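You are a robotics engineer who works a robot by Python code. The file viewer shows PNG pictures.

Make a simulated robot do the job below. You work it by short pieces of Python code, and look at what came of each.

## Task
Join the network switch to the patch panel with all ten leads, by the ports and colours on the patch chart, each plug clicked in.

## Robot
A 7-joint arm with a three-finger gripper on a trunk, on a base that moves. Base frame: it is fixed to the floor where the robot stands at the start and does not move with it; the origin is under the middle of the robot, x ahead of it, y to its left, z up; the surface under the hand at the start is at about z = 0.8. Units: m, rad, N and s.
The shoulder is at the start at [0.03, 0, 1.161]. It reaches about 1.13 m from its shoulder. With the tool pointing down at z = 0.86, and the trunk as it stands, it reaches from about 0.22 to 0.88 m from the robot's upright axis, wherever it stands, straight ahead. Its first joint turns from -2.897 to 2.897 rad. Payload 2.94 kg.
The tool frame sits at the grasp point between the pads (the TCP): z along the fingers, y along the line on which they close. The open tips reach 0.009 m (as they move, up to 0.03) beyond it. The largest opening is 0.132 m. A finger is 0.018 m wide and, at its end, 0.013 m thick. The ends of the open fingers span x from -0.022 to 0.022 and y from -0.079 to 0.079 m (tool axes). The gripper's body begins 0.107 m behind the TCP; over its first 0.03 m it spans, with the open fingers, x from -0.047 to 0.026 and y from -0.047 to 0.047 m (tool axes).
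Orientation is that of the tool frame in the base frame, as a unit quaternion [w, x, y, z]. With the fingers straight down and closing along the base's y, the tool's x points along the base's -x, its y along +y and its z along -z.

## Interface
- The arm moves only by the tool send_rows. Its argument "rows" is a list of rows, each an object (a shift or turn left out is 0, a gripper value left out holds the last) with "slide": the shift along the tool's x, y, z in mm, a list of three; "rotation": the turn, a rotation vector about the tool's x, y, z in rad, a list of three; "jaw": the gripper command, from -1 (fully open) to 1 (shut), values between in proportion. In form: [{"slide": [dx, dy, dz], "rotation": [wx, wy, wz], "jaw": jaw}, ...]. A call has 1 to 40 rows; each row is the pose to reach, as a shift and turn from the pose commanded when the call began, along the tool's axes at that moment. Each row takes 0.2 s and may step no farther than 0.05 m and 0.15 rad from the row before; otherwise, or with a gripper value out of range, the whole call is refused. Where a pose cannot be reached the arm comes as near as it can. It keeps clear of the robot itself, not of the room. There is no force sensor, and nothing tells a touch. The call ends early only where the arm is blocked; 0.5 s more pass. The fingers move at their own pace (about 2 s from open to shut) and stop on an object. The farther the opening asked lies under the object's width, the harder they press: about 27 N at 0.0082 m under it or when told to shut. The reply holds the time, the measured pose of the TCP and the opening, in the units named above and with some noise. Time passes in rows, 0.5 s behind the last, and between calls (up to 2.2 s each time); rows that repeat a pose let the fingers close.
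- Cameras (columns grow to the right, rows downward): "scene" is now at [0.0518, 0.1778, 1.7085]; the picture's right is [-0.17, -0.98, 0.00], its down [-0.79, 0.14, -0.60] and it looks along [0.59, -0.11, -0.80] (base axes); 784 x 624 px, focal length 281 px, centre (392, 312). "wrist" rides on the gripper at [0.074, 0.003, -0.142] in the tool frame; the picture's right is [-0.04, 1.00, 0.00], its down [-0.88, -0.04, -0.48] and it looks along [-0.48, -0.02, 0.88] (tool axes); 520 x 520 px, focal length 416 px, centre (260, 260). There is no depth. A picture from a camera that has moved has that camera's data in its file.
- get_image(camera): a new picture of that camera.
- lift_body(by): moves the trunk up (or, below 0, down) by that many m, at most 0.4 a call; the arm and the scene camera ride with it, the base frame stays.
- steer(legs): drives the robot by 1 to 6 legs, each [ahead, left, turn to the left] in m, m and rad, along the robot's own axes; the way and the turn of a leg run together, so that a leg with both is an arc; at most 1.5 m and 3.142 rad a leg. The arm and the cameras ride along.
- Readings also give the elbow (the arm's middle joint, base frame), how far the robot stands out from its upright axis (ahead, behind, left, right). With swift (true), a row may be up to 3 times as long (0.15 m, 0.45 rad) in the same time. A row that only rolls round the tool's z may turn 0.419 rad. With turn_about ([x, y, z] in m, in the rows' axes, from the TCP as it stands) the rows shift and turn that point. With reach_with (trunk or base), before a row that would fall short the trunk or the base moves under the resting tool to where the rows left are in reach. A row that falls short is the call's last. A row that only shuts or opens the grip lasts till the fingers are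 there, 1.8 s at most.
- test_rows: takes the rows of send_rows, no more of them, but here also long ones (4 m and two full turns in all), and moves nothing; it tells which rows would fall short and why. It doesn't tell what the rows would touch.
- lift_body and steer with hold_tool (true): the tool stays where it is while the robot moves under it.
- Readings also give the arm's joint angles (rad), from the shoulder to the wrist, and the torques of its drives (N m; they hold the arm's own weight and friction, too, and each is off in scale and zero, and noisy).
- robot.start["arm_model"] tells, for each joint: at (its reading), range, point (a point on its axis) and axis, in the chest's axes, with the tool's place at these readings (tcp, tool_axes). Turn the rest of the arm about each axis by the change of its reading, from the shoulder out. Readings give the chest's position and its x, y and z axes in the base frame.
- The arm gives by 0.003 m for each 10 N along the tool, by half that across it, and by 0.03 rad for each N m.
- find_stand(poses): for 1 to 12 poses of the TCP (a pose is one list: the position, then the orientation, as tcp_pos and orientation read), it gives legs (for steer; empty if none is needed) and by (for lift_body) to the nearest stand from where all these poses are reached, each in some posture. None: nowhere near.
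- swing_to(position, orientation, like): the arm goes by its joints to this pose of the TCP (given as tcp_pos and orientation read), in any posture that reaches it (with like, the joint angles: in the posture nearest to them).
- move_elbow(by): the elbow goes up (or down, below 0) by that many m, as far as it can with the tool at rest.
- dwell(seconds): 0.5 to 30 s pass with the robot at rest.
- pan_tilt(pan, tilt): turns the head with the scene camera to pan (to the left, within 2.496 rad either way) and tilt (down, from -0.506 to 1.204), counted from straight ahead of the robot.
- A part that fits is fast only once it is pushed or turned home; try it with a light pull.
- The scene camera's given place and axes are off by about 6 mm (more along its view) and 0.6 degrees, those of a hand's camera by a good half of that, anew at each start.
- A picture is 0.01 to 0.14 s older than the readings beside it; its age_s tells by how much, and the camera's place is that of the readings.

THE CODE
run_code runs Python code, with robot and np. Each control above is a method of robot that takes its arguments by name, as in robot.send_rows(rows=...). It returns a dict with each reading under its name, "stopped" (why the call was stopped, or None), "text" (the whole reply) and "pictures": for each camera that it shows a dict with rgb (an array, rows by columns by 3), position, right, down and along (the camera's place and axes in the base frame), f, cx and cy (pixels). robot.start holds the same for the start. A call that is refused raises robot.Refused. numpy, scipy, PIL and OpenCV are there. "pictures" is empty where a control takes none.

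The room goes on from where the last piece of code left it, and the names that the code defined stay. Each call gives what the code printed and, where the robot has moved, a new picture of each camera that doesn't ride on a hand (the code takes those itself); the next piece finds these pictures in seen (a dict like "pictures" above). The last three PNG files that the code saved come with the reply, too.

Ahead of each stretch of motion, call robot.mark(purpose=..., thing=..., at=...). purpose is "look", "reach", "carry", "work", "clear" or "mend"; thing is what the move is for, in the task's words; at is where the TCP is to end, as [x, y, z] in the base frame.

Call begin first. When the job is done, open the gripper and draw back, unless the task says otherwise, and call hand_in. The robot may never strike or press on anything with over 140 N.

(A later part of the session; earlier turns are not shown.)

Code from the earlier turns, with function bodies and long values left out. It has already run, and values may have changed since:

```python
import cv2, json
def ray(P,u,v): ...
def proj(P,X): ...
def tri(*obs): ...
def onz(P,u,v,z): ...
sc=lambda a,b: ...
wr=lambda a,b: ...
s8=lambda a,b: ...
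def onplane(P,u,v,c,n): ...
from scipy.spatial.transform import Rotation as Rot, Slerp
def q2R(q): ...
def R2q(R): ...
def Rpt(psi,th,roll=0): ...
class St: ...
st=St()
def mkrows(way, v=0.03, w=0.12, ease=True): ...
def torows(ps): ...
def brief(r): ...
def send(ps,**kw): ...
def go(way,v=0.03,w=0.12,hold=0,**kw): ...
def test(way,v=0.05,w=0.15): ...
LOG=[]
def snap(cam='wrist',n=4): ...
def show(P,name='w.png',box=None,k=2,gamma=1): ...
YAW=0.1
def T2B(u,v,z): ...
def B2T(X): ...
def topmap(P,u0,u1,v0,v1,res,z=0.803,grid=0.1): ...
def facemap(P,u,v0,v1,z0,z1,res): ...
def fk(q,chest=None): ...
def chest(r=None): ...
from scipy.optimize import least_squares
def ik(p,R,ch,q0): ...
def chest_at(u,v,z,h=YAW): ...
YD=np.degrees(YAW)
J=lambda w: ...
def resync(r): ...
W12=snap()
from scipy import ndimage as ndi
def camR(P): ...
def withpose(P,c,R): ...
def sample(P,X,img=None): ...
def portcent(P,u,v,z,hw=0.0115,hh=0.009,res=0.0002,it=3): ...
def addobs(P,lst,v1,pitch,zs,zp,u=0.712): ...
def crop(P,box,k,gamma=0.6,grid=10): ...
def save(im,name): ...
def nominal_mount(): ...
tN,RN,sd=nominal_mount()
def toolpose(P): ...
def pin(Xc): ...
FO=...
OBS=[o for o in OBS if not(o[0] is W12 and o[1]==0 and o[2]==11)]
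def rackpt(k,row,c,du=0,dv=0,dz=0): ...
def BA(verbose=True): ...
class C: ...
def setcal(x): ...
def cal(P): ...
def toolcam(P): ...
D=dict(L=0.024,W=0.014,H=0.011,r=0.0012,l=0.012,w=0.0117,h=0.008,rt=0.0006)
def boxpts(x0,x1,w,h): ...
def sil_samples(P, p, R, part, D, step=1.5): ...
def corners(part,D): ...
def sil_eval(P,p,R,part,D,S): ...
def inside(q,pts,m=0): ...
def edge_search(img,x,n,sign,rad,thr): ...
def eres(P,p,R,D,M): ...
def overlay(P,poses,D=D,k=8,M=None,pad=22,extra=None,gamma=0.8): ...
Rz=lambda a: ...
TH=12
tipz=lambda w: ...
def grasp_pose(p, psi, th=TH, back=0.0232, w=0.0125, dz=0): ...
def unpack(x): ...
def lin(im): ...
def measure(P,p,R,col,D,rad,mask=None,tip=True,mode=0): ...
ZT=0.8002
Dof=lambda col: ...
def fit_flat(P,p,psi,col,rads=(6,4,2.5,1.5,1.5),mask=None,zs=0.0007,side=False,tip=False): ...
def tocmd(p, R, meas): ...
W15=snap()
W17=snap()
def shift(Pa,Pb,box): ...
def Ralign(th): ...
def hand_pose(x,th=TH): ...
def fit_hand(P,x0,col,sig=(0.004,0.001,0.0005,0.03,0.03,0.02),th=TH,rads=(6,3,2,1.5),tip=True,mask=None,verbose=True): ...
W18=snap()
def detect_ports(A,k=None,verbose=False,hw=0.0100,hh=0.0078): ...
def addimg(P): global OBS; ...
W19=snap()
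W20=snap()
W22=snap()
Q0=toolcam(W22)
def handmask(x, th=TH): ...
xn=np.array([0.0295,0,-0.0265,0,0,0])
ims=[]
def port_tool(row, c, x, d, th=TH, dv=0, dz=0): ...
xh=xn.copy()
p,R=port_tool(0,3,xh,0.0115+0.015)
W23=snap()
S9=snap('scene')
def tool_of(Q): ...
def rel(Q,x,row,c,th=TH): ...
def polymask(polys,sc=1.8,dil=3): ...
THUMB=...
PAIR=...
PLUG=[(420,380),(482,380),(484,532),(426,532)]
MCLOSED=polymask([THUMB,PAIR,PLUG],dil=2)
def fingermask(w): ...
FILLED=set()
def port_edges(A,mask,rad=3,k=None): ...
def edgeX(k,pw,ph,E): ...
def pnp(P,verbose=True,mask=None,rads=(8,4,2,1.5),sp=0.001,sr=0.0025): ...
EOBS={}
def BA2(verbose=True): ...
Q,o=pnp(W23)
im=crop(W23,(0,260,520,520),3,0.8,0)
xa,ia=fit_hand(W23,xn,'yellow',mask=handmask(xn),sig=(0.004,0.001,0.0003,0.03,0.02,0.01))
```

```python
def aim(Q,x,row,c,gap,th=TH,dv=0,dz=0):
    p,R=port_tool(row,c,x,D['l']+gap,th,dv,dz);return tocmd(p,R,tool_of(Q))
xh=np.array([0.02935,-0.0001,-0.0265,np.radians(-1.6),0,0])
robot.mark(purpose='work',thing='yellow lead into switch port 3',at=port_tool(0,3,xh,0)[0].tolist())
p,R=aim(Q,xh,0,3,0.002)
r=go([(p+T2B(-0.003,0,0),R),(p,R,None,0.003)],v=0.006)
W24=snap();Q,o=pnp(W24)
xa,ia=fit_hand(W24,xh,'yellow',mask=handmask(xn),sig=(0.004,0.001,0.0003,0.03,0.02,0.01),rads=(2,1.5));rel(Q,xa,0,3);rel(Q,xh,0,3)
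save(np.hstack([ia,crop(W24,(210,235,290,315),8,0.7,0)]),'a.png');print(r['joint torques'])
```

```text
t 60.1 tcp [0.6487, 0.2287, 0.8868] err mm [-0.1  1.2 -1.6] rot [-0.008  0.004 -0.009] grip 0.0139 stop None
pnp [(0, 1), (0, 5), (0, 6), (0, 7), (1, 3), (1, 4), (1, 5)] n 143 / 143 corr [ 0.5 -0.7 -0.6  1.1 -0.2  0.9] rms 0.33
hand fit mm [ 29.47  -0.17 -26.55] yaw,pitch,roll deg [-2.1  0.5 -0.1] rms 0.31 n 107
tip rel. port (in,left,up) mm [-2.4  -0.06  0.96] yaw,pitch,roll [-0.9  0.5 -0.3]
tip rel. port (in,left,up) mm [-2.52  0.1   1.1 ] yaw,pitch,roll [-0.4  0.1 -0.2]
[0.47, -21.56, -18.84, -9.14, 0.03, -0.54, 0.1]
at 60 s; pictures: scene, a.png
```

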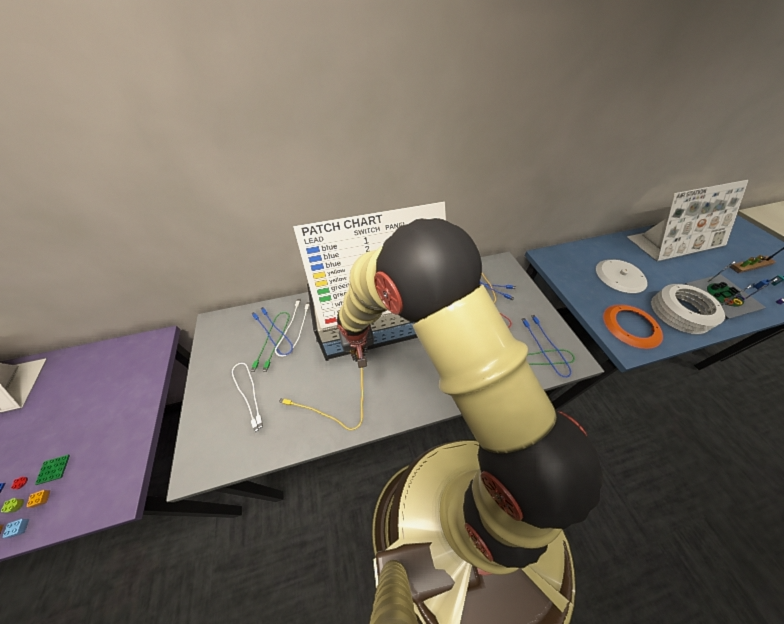

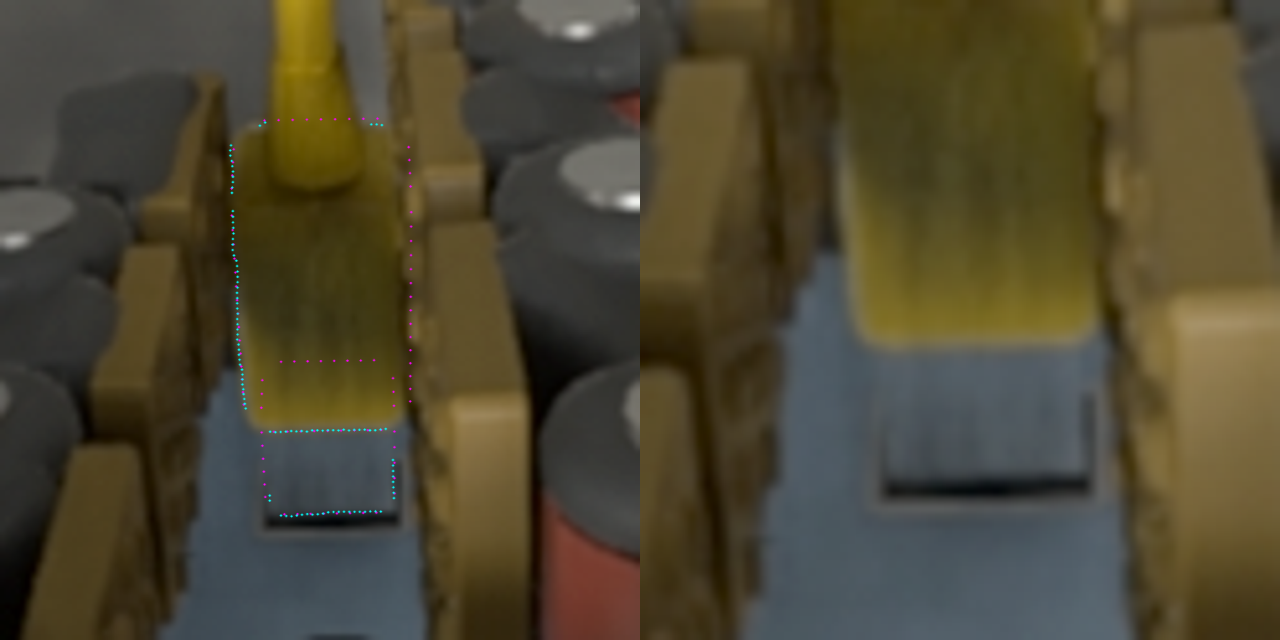

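```python
p,R=aim(Q,xh,0,3,0.001,dz=0.0002);p2_,R=aim(Q,xh,0,3,-0.003,dz=0.0002);R=st.R
r=send([(p,R,1.0),((p+p2_)/2,R,1.0),(p2_,R,1.0)])
W25=snap();Q,o=pnp(W25)
xa,ia=fit_hand(W25,xh,'yellow',mask=handmask(xn),sig=(0.004,0.001,0.0003,0.03,0.02,0.01),rads=(3,2,1.5),tip=False);rel(Q,xa,0,3);rel(Q,xh,0,3)
save(np.hstack([ia,crop(W25,(210,235,290,315),8,0.7,0)]),'a.png');print(r['joint torques'])
```

```text
t 61.0 tcp [0.6527, 0.2281, 0.885] err mm [-1.6  0.5 -2.4] rot [-0.008  0.006 -0.007] grip 0.0139 stop None
pnp [(0, 1), (0, 5), (0, 6), (1, 1), (1, 3), (1, 4), (1, 5)] n 139 / 144 corr [ 0.5  0.6  0.6  1.1 -0.2 -0.4] rms 0.35
hand fit mm [ 29.89  -0.21 -26.51] yaw,pitch,roll deg [-2.3  0.1 -0.1] rms 0.3 n 76
tip rel. port (in,left,up) mm [ 2.51 -0.18  0.3 ] yaw,pitch,roll [-1.   0.2 -0.3]
tip rel. port (in,left,up) mm [1.97 0.05 0.33] yaw,pitch,roll [-0.4  0.1 -0.2]
[1.85, -22.81, -20.08, -10.62, -0.36, -1.2, 0.09]
at 61 s; pictures: scene, a.png
```

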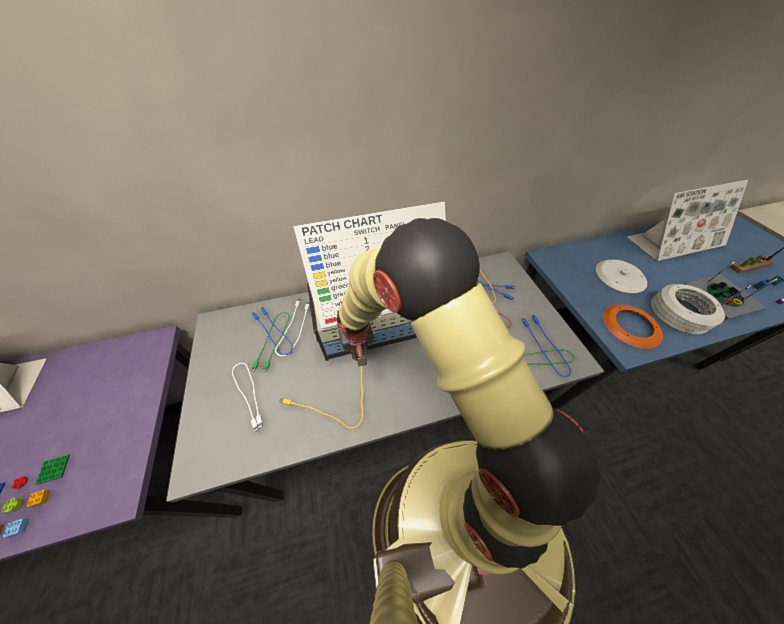

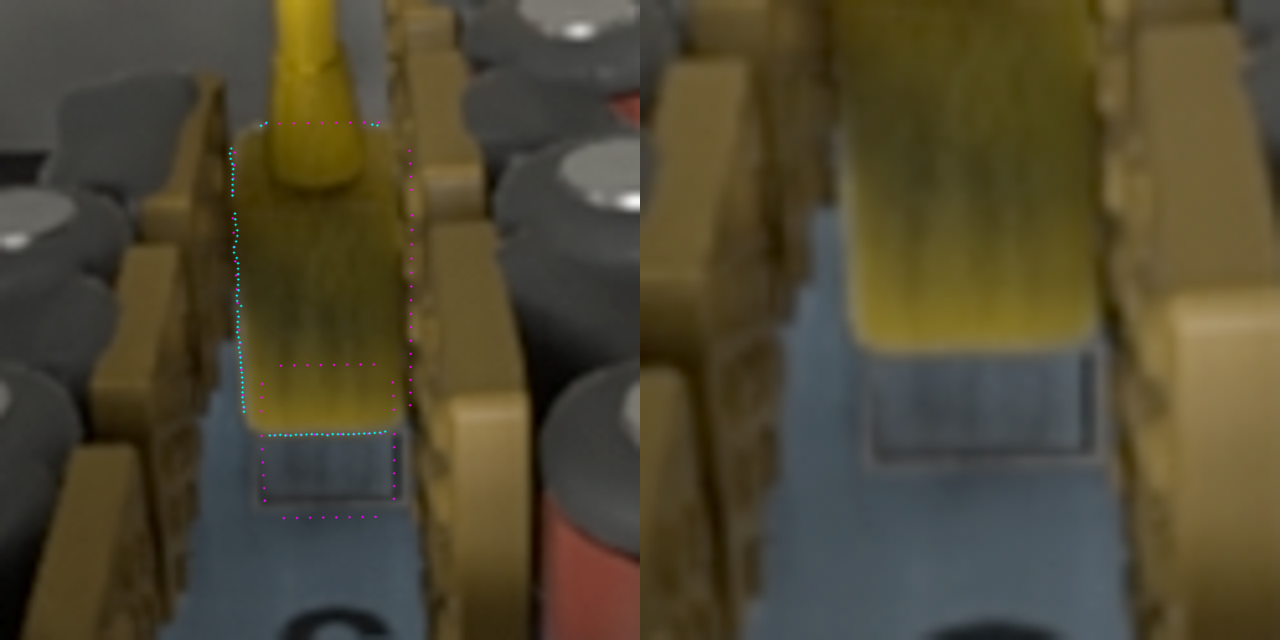

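```python
FW=Rz(YAW+C.k[5])[:,0]
r=go([(st.p+FW*0.0095+[0,0,-0.0002],None)],v=0.002)
W26=snap();Q,o=pnp(W26)
xa,ia=fit_hand(W26,xh,'yellow',mask=handmask(xn),sig=(0.004,0.001,0.0003,0.03,0.02,0.01),rads=(3,2,1.5),tip=False);rel(Q,xa,0,3);rel(Q,xh,0,3)
save(np.hstack([ia,crop(W26,(210,235,290,315),8,0.7,0)]),'a.png');print(r['joint torques'])
```

```text
t 62.4 tcp [0.6607, 0.2293, 0.8856] err mm [-3.1  0.8 -1.6] rot [-0.006  0.006 -0.007] grip 0.0139 stop None
pnp [(0, 1), (0, 5), (0, 6), (1, 1), (1, 3), (1, 4), (1, 5)] n 141 / 141 corr [ 0.6  0.2  0.2 -0.5  0.2 -0. ] rms 0.35
hand fit mm [ 29.92  -0.2  -26.48] yaw,pitch,roll deg [-2.3 -0.1 -0.1] rms 0.28 n 76
tip rel. port (in,left,up) mm [11.17 -0.25  0.22] yaw,pitch,roll [-1.   0.1 -0.3]
tip rel. port (in,left,up) mm [10.6  -0.02  0.17] yaw,pitch,roll [-0.3  0.3 -0.2]
[3.1, -22.64, -20.31, -12.61, -0.6, -2.37, 0.15]
at 62 s; pictures: scene, a.png
```

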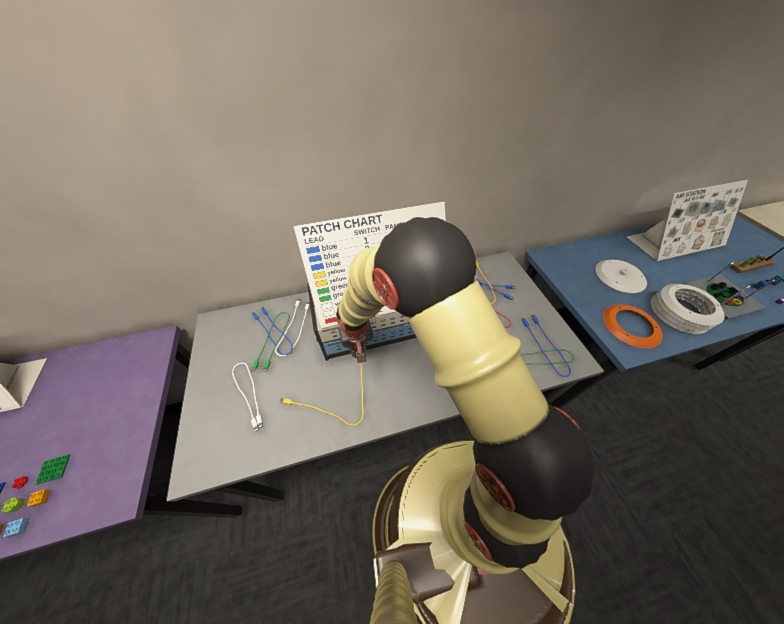

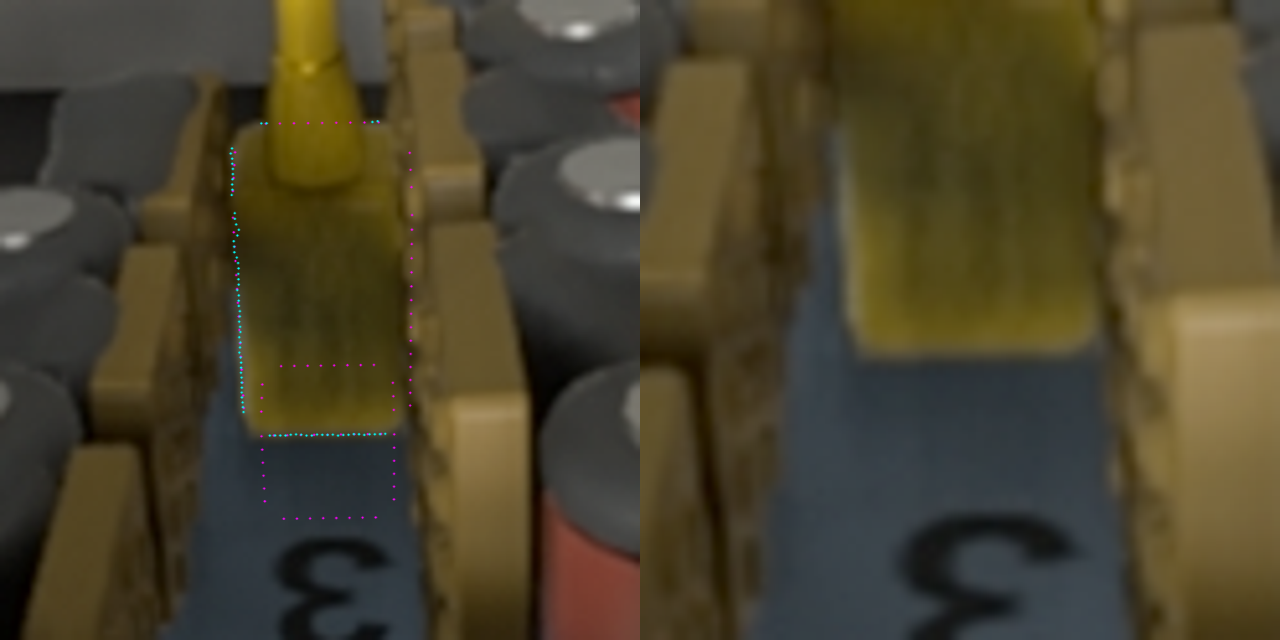

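```python
def status(col,row,c,x,tip=False,th=TH):
    P=snap();Q,o=pnp(P,verbose=False)
    xa,ia=fit_hand(P,x,col,mask=handmask(x,th),sig=(0.004,0.001,0.0003,0.03,0.02,0.01),rads=(4,2,1.5),tip=tip,th=th);e,ang=rel(Q,xa,row,c,th)
    print('   torques',P['r']['joint torques'],'push N ~',round(-(P['r']['joint torques'][5]-C.t6)/0.29,1))
    return P,Q,xa,e,ia
C.t6=-0.54
r=go([(st.p+FW*0.0015,None)],v=0.001)
W27,Q,xa,e,ia=status('yellow',0,3,xh)
r=go([(st.p-FW*0.0035,None)],v=0.002)
W28,Q,xa,e,ib=status('yellow',0,3,xh)
save(np.hstack([ia,ib]),'a.png')
```

```text
t 63.0 tcp [0.6608, 0.2293, 0.8856] err mm [-4.5  0.7 -1.6] rot [-0.006  0.008 -0.005] grip 0.0139 stop None
hand fit mm [ 29.92  -0.19 -26.48] yaw,pitch,roll deg [-2.3 -0.1 -0.1] rms 0.25 n 76
tip rel. port (in,left,up) mm [11.22 -0.25  0.22] yaw,pitch,roll [-0.9  0.1 -0.3]
   torques [3.88, -23.14, -21.77, -13.84, -0.73, -2.45, 0.22] push N ~ 6.6
t 63.9 tcp [0.6606, 0.2292, 0.8854] err mm [-1.2  0.9 -1.8] rot [-0.004  0.002 -0.002] grip 0.0139 stop None
hand fit mm [ 29.94  -0.14 -26.49] yaw,pitch,roll deg [-2.1 -0.1 -0.1] rms 0.26 n 76
tip rel. port (in,left,up) mm [11.3  -0.17  0.23] yaw,pitch,roll [-0.6 -0.2 -0.3]
   torques [2.26, -22.5, -19.64, -9.75, -0.22, -0.86, 0.02] push N ~ 1.1
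at 64 s; pictures: scene, a.png
```

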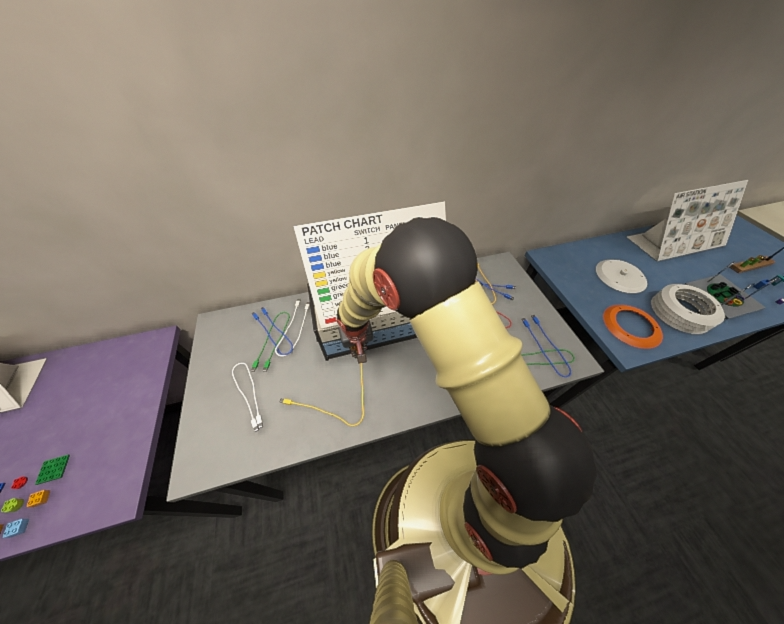

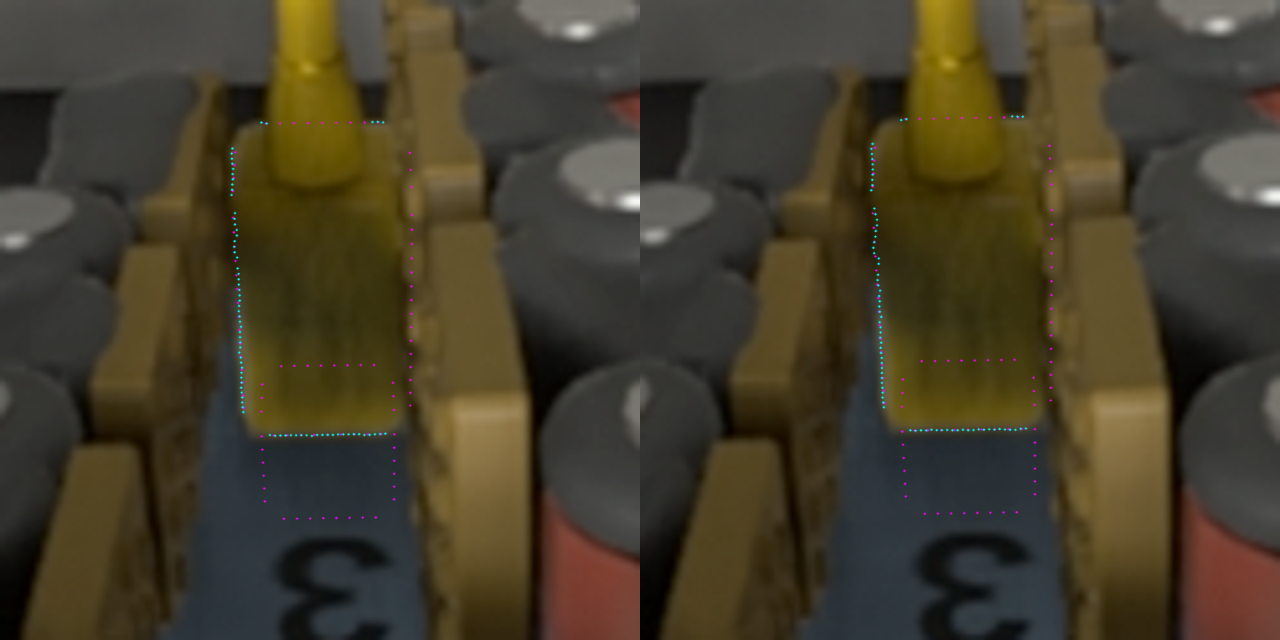

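```python
r=go([(st.p-FW*0.0035,None)],v=0.002)
W29,Q,xa,e,ib=status('yellow',0,3,xh)
```

```text
t 64.3 tcp [0.6605, 0.2292, 0.8852] err mm [ 2.2  1.3 -2. ] rot [-0.004 -0.004 -0.002] grip 0.0139 stop None
hand fit mm [ 29.98  -0.16 -26.49] yaw,pitch,roll deg [-2.2 -0.1 -0.1] rms 0.25 n 76
tip rel. port (in,left,up) mm [11.31 -0.21  0.32] yaw,pitch,roll [-0.7 -0.5 -0.3]
   torques [1.71, -21.39, -16.9, -6.66, -0.11, 0.77, 0.1] push N ~ -4.5
at 64 s; pictures: scene
```

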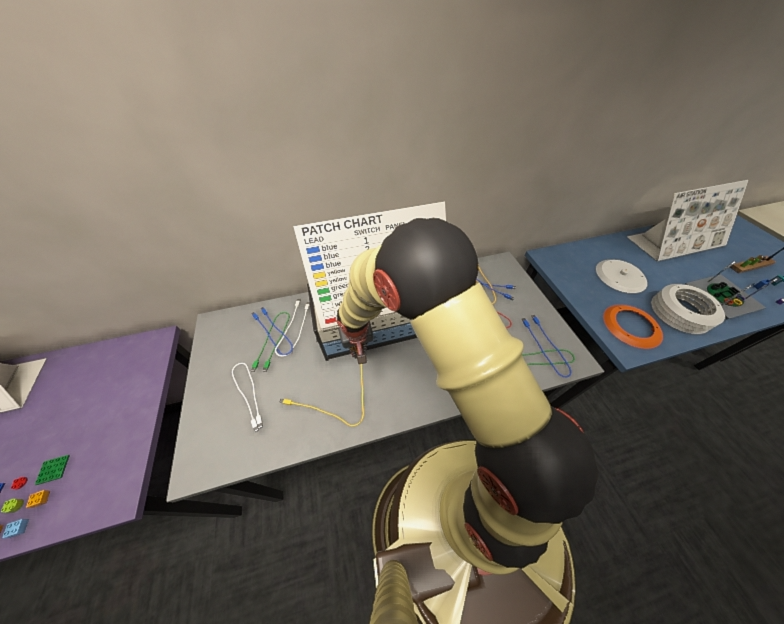

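```python
r=go([(st.p+FW*0.0115,None)],v=0.003)
W30,Q,xa,e,ia=status('yellow',0,3,xh)
r=go([(st.p-FW*0.014,None)],v=0.004)
W31,Q,xa,e,ib=status('yellow',0,3,xh)
```

```text
t 65.3 tcp [0.661, 0.2291, 0.8857] err mm [-8.8  0.1 -1.5] rot [-0.007  0.012  0.001] grip 0.0139 stop None
hand fit mm [ 29.91  -0.15 -26.49] yaw,pitch,roll deg [-2.2 -0.1 -0.1] rms 0.24 n 72
tip rel. port (in,left,up) mm [11.32 -0.23  0.14] yaw,pitch,roll [-0.6  0.4 -0.4]
   torques [5.9, -24.34, -24.06, -16.57, -1.07, -3.79, 0.29] push N ~ 11.2
t 66.4 tcp [0.6603, 0.2293, 0.8851] err mm [ 4.5  1.6 -2.1] rot [-0.002 -0.006 -0.002] grip 0.0139 stop None
hand fit mm [ 29.99  -0.18 -26.48] yaw,pitch,roll deg [-2.2 -0.2 -0.1] rms 0.27 n 73
tip rel. port (in,left,up) mm [11.18 -0.21  0.25] yaw,pitch,roll [-0.8 -0.8 -0.3]
   torques [-0.99, -22.14, -16.34, -4.4, 0.5, 1.71, -0.17] push N ~ -7.8
at 66 s; pictures: scene
```

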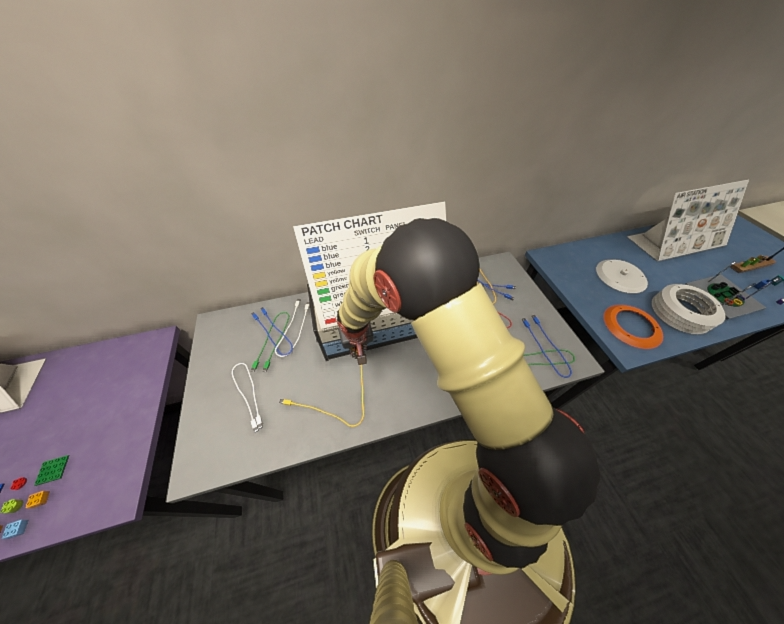

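```python
def release(back,then=(),**kw):
    p=st.p+FW*back
    ps=[(p,st.R,1.0),(p,st.R,J(0.020)),(p,st.R,J(0.020)),(p,st.R,J(0.020)),(p,st.R,J(0.020))]
    return send(ps)
robot.mark(purpose='clear',thing='yellow lead in switch port 3',at=T2B(0.63,0.17,1.06).tolist())
r=release(0.0055);FILLED.add((0,3));print(r['joint torques'])
r=go([(st.p+T2B(-0.004,0,0.025),None,None,0.012),(st.p+T2B(-0.03,0,0.09),None,J(0.027))],v=0.03)
W32=snap();show(W32,'a.png',k=1.6)
r=go([(T2B(0.66,0.18,1.10),Rpt(15,12),J(0.027))],v=0.035)
```

```text
t 67.8 tcp [0.6617, 0.2284, 0.8841] err mm [ 0.4  0.2 -3.1] rot [-0.006  0.002 -0.005] grip 0.0198 stop None
[-0.17, -22.24, -18.59, -9.25, -0.01, -0.46, 0.02]
t 69.3 tcp [0.63, 0.2262, 0.976] err mm [-1.5  1.  -1.2] rot [-0.004 -0.002 -0.   ] grip 0.0273 stop None
t 71.2 tcp [0.6394, 0.2458, 1.0963] err mm [ 0.7  0.8 -3.7] rot [-0.005  0.001 -0.   ] grip 0.0273 stop None
at 71 s; pictures: scene, a.png
```

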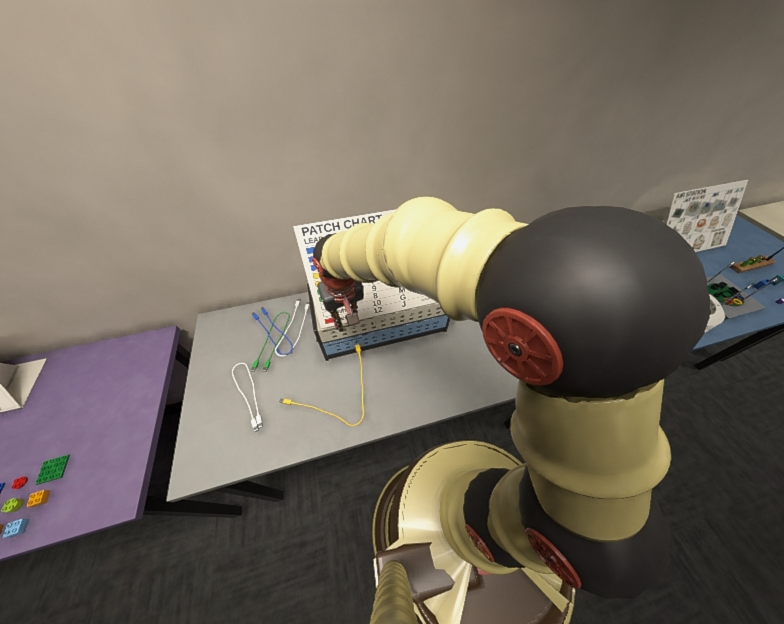

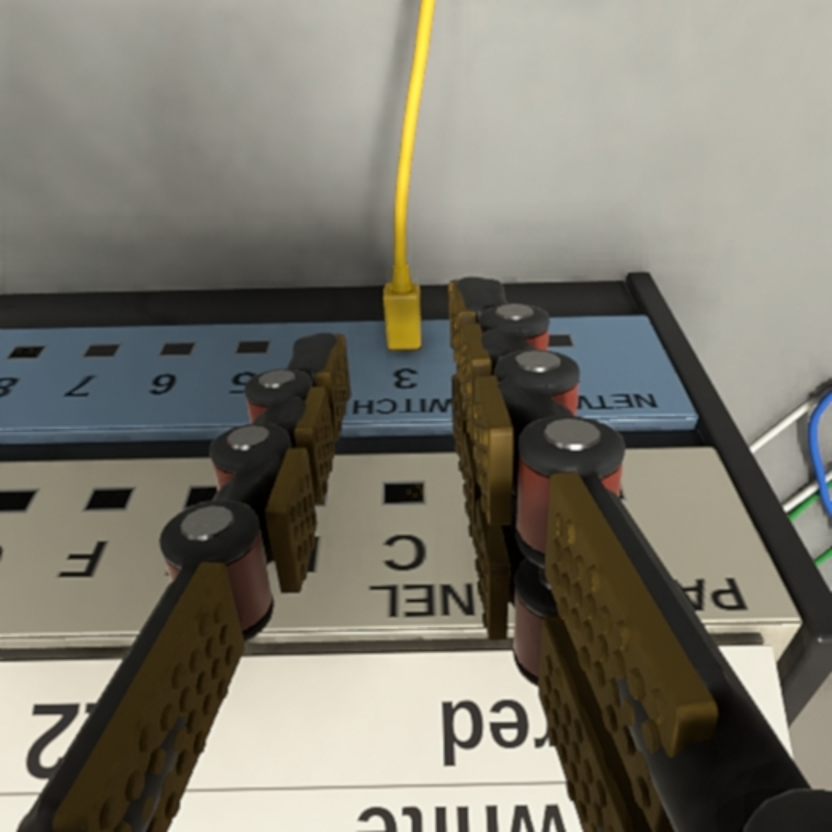

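```python
A22=cal(W22)
save(topmap(A22,0.70,1.06,0.28,0.62,0.0004,z=0.808,grid=0.05),'a.png')
X=onz(A22,652/1.6,578/1.6,0.8115);print(B2T(X))
bp,bpsi,im=fit_flat(A22,X,20+YD,'blue',rads=(4,3,2,1.5))
def slide_base(v,u=0.134):
    x,y,h=st.r['robot x, y, heading'];d=Rz(h).T@(T2B(u,v,0)-[x,y,0])
    r=robot.steer(legs=[[float(d[0]),float(d[1]),0.0]]);resync(r);return r
def sync():
    p,R=np.array(st.r['tcp_pos']),q2R(st.r['orientation']);st.p,st.R=p,R
g,Rg=grasp_pose(bp,bpsi)
q,e,er,pts=ik(g,Rg,chest_at(0.134,0.28,1.161,0),np.array([0,0.5,0.3,1,0,1,0]));print(q.round(2),e,B2T(pts).round(2))
```

```text
[1.00108777 0.48879363 0.8115    ]
flat fit T [1.0071 0.4934 0.806 ] psiT 23.1 rms 0.4 n 28
[-0.33  1.04  0.34  0.76  0.05  0.8  -0.2 ] 2.711472082464517e-06 [[0.16 0.28 0.98]
 [0.16 0.28 1.16]
 [0.35 0.32 1.28]
 [0.57 0.37 1.28]
 [0.7  0.41 1.24]
 [0.93 0.46 1.09]
 [0.94 0.47 1.03]]
at 71 s; pictures: a.png
```

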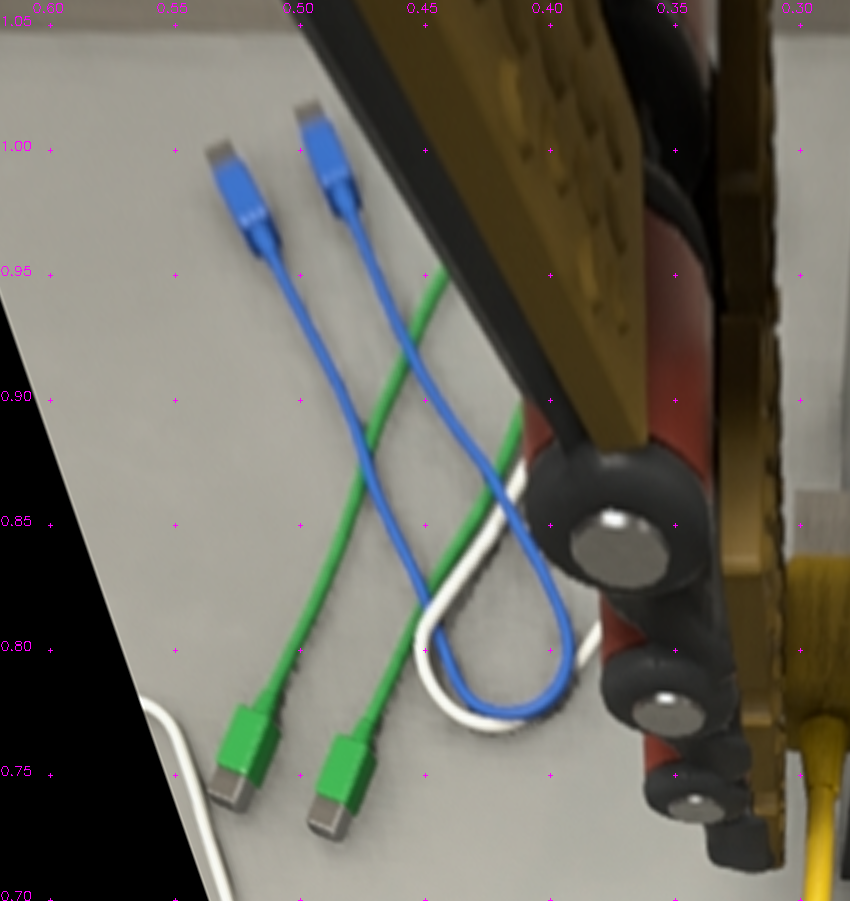

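```python
robot.mark(purpose='reach',thing='blue lead',at=g.tolist())
r=slide_base(0.28)
def hover(p,psi,via=(),h=0.035,w=0.027,th=TH,v=0.04):
    g,Rg=grasp_pose(p,psi,th)
    way=list(via)+[(g+[0,0,h+0.03],Rg,J(w)),(g+[0,0,h],Rg,J(w),0.018)]
    ps=mkrows(way,v,0.14)
    t=robot.test_rows(rows=torows(ps[::max(1,-(-len(ps)//39))]+[ps[-1]]))['text']
    if 'every row is in reach' not in t: print(t);return None
    r=send(ps);sync();return snap()
W33=hover(bp,bpsi,[(T2B(0.85,0.47,1.0),Rpt(25,12))])
A=cal(W33);bp,bpsi,im=fit_flat(A,bp,bpsi,'blue',rads=(10,6,4,2.5,1.5,1.5))
save(np.hstack([im,cv2.resize(W33['rgb'],(640,640))]),'a.png')
```

```text
tcp T [0.6606 0.4528 1.0963] base [0.1026, 0.2843, 0.003] chest [0.1063, 0.2916, 1.1615] [0.534, 0.293, 0.279, 0.27] stop None
t 76.5 tcp [0.9247, 0.5769, 0.8653] err mm [-2.8 -0.6 -1.6] rot [ 0.003  0.003 -0.001] grip 0.0273 stop None
flat fit T [1.0083 0.4928 0.8037] psiT 22.1 rms 0.56 n 106
at 77 s; pictures: scene, a.png
```

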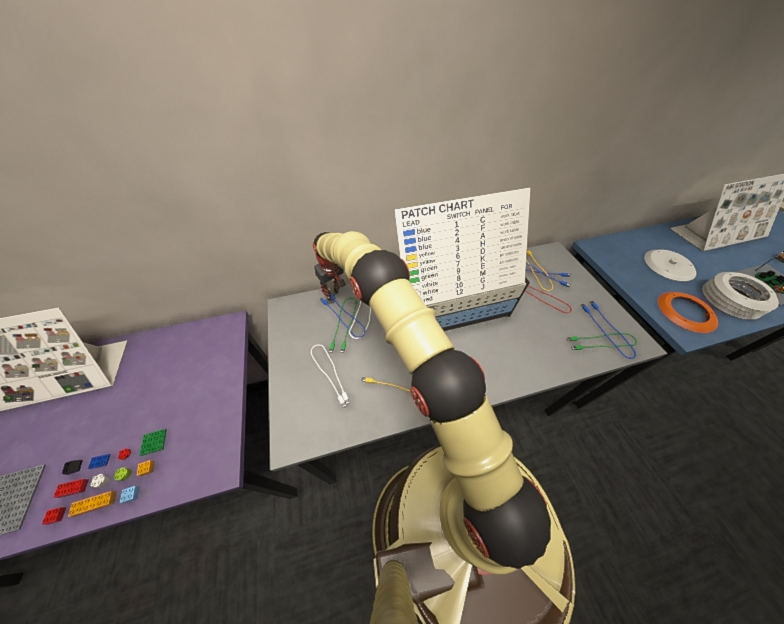

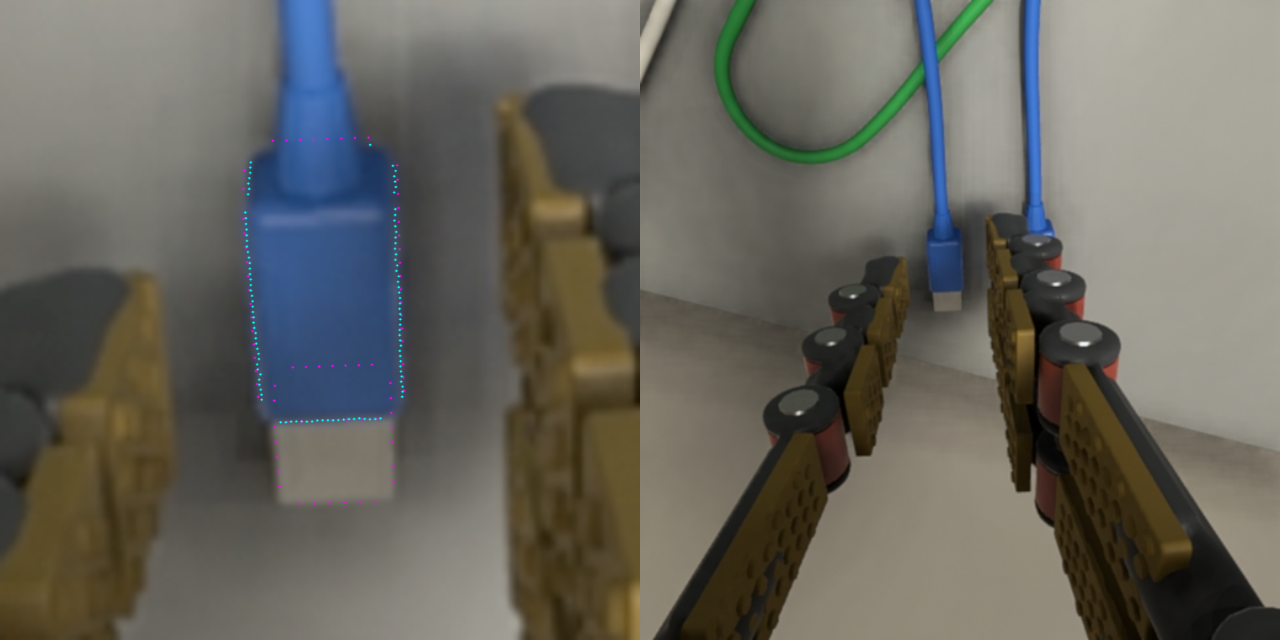

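```python
def sil_eval(P,p,R,part,D,S):
    S=np.array(S);i=S[:,0].astype(int);j=S[:,1].astype(int);t=S[:,2:3]
    c=p+corners(part,D)@R.T;q=proj(P,c);X=c[i]*(1-t)+c[j]*t;x=proj(P,X)
    e=q[j]-q[i];e/=np.linalg.norm(e,axis=1)[:,None];n=np.stack([e[:,1],-e[:,0]],1)
    d=X-P['position'];z=d@P['along'];r=D['r']+D.get('inf',0) if part=='body' else D['rt']
    xn=(x-260)/P['f'];sc_=np.sqrt(1+((xn*n).sum(1))**2)
    return x+n*(r*P['f']/z*sc_)[:,None],n,X
INF={'yellow':0,'blue':-0.0004,'green':-0.0003,'red':-0.0001,'white':-0.0003}
Dof=lambda col:dict(D,inf=INF[col])
bp,bpsi,im=fit_flat(A,bp,bpsi,'blue',rads=(3,2,1.5,1.5),zs=0.0003,tip=True)
def descend(P,p,psi,col,th=TH,w=0.027):
    g,Rg=grasp_pose(p,psi,th);gc,Rc_=tocmd(g,Rg,toolpose(P))
    r=go([(gc+[0,0,0.010],Rc_,J(w),0.014),(gc+[0,0,0.0026],Rc_,J(w),0.005)])
    P2=snap();p2,psi2,im=fit_flat(cal(P2),p,psi,col,rads=(6,3,2,1.5),zs=0.0003,tip=True)
    pm,Rm=toolpose(P2);g,Rg=grasp_pose(p2,psi2,th);print('to go (fwd,left,up) mm',(Rz(np.radians(psi2)).T@(g-pm)*1000).round(1),'t6',P2['r']['joint torques'][5],P['r']['joint torques'][5])
    return P2,p2,psi2,im
W34,bp,bpsi,im2=descend(W33,bp,bpsi,'blue')
save(np.hstack([im,im2]),'a.png')
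```

```text
flat fit T [1.0071 0.4924 0.806 ] psiT 22.3 rms 0.31 n 147
t 77.8 tcp [0.9294, 0.576, 0.8361] err mm [ 1.7 -1.1  2.1] rot [-0.     0.002  0.003] grip 0.0273 stop None
flat fit T [1.0071 0.4926 0.806 ] psiT 22.5 rms 0.39 n 165
to go (fwd,left,up) mm [-0.8  0.5 -4.2] t6 -0.73 -0.56
at 78 s; pictures: scene, a.png
```

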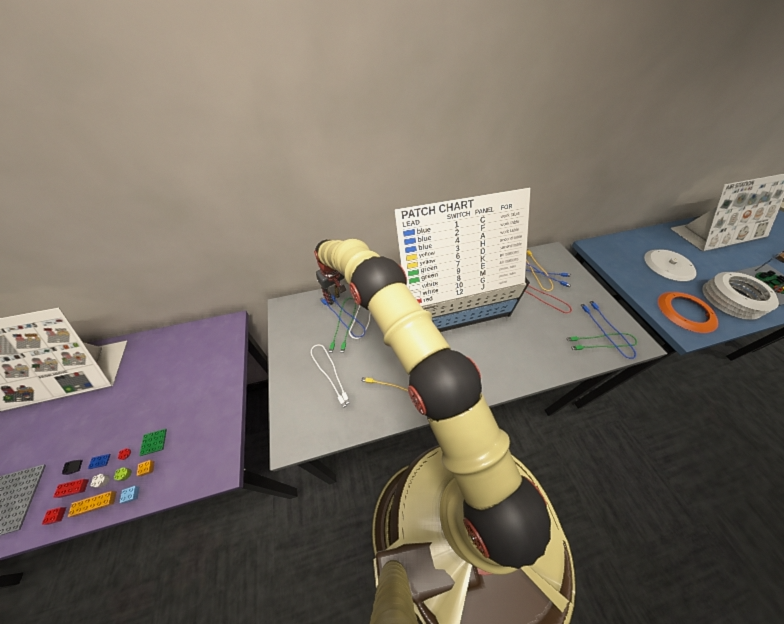

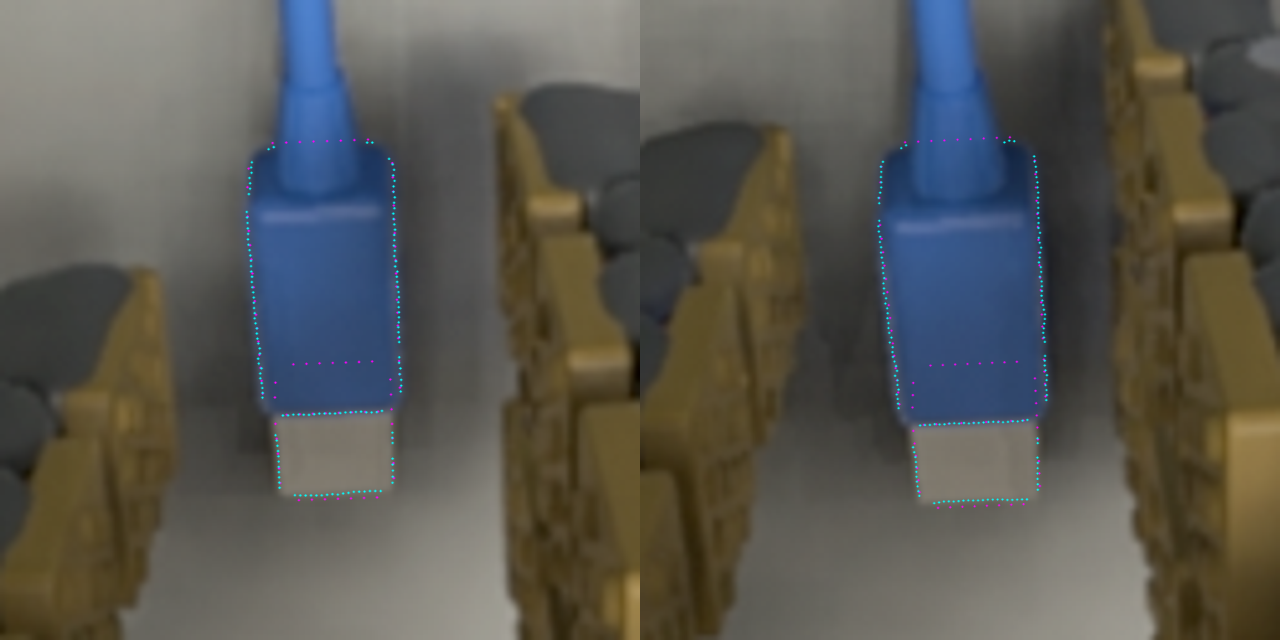

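```python
def grip(P,p,psi,col,th=TH,press=0.0004):
    g,Rg=grasp_pose(p,psi,th,w=0.014);gc,Rc_=tocmd(g,Rg,toolpose(P))
    up=np.array([0,0,1.])
    r=send([(gc+up*0.0018,Rc_,J(0.018)),(gc+up*0.0006,Rc_,J(0.0175)),(gc-up*press,Rc_,J(0.0175)),(gc-up*press,Rc_,1.0),(gc-up*press,Rc_,1.0)])
    P2=snap();pm,Rm=toolpose(P2);h=ZT+D['H']/2-pm[2]
    hc=-(tipz(0.014)*np.cos(np.radians(th))+0.022*np.sin(np.radians(th)))+D['H']/2-0.00045
    print('h by readings',round(h*1e3,2),'contact',round(hc*1e3,2),'t6',P2['r']['joint torques'][5],'t4',P2['r']['joint torques'][3],P['r']['joint torques'][3])
    x0=np.array([tipz(0.014)*np.sin(np.radians(th))+0.0232,0,min(hc,(h+hc)/2),0,0,0])
    x,im=fit_hand(P2,x0,col,mask=handmask(x0,th),sig=(0.004,0.001,0.0002,0.03,0.01,0.01),th=th)
    return P2,x,im
W35,xh,im=grip(W34,bp,bpsi,'blue')
robot.mark(purpose='carry',thing='blue lead',at=port_tool(0,2,xh,0.02)[0].tolist())
r=go([(st.p+T2B(-0.005,0,0.03),None,None,0.012),(T2B(0.91,0.47,1.00),Rpt(20,12)),(T2B(0.87,0.47,1.10),Rpt(15,12))],v=0.022);sync()
W36=snap();S=snap('scene');save(np.hstack([im,cv2.resize(W36['rgb'],(640,640))]),'a.png');show(S,'b.png',(280,260,440,420),5)
```

```text
t 79.3 tcp [0.9284, 0.5775, 0.8319] err mm [1.7 0.3 2.3] rot [-0.002 -0.002 -0.001] grip 0.0143 stop None
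h by readings -26.72 contact -26.53 t6 -0.52 t4 -12.42 -13.71
hand fit mm [ 28.96  -0.12 -26.64] yaw,pitch,roll deg [-0.4  0.4  0.1] rms 0.39 n 117
t 82.8 tcp [0.8188, 0.5539, 1.1038] err mm [ 0.1 -0.6  3.8] rot [-0.001 -0.003  0.002] grip 0.0143 stop None
at 83 s; pictures: scene, a.png, b.png
```

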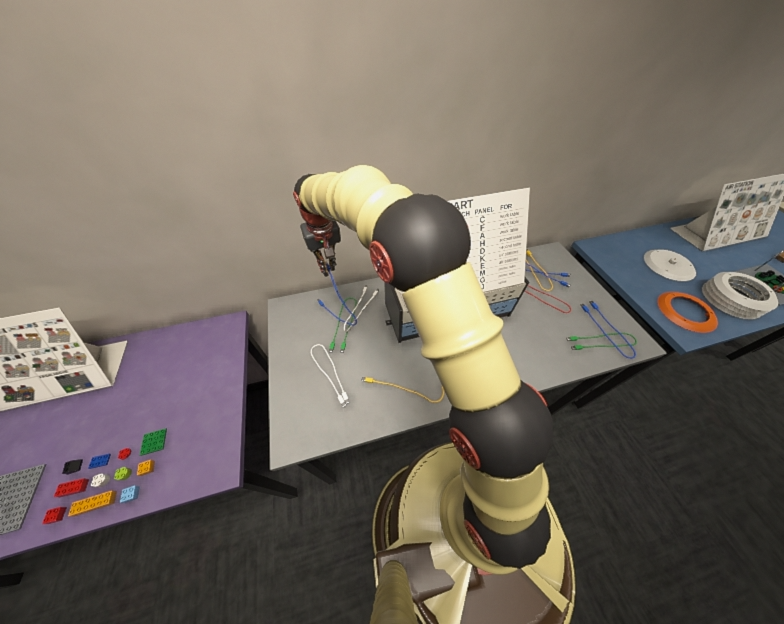

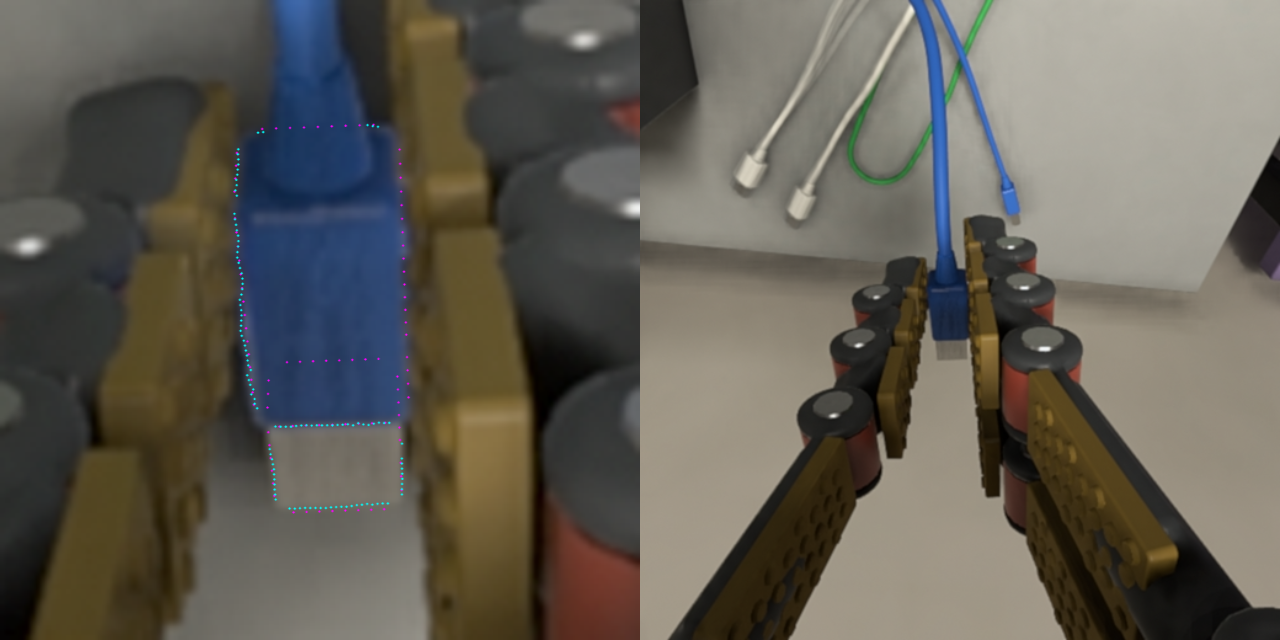

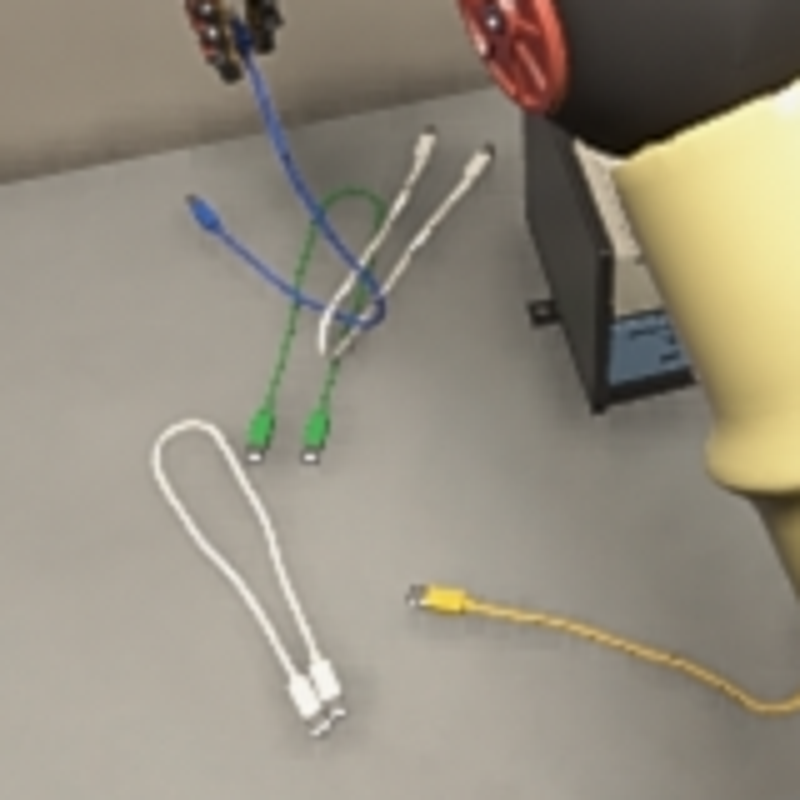

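```python
r=go([(T2B(0.90,0.46,1.17),Rpt(12,12)),(T2B(0.915,0.45,1.23),Rpt(10,12))],v=0.015);sync()
W37=snap();S=snap('scene');show(W37,'a.png',k=1.4);show(S,'b.png',(280,240,440,400),5)
```

```text
t 85.6 tcp [0.8666, 0.5415, 1.2282] err mm [ 1.1  2.4 -1.8] rot [-0.004  0.002  0.   ] grip 0.0143 stop None
at 86 s; pictures: scene, a.png, b.png
```

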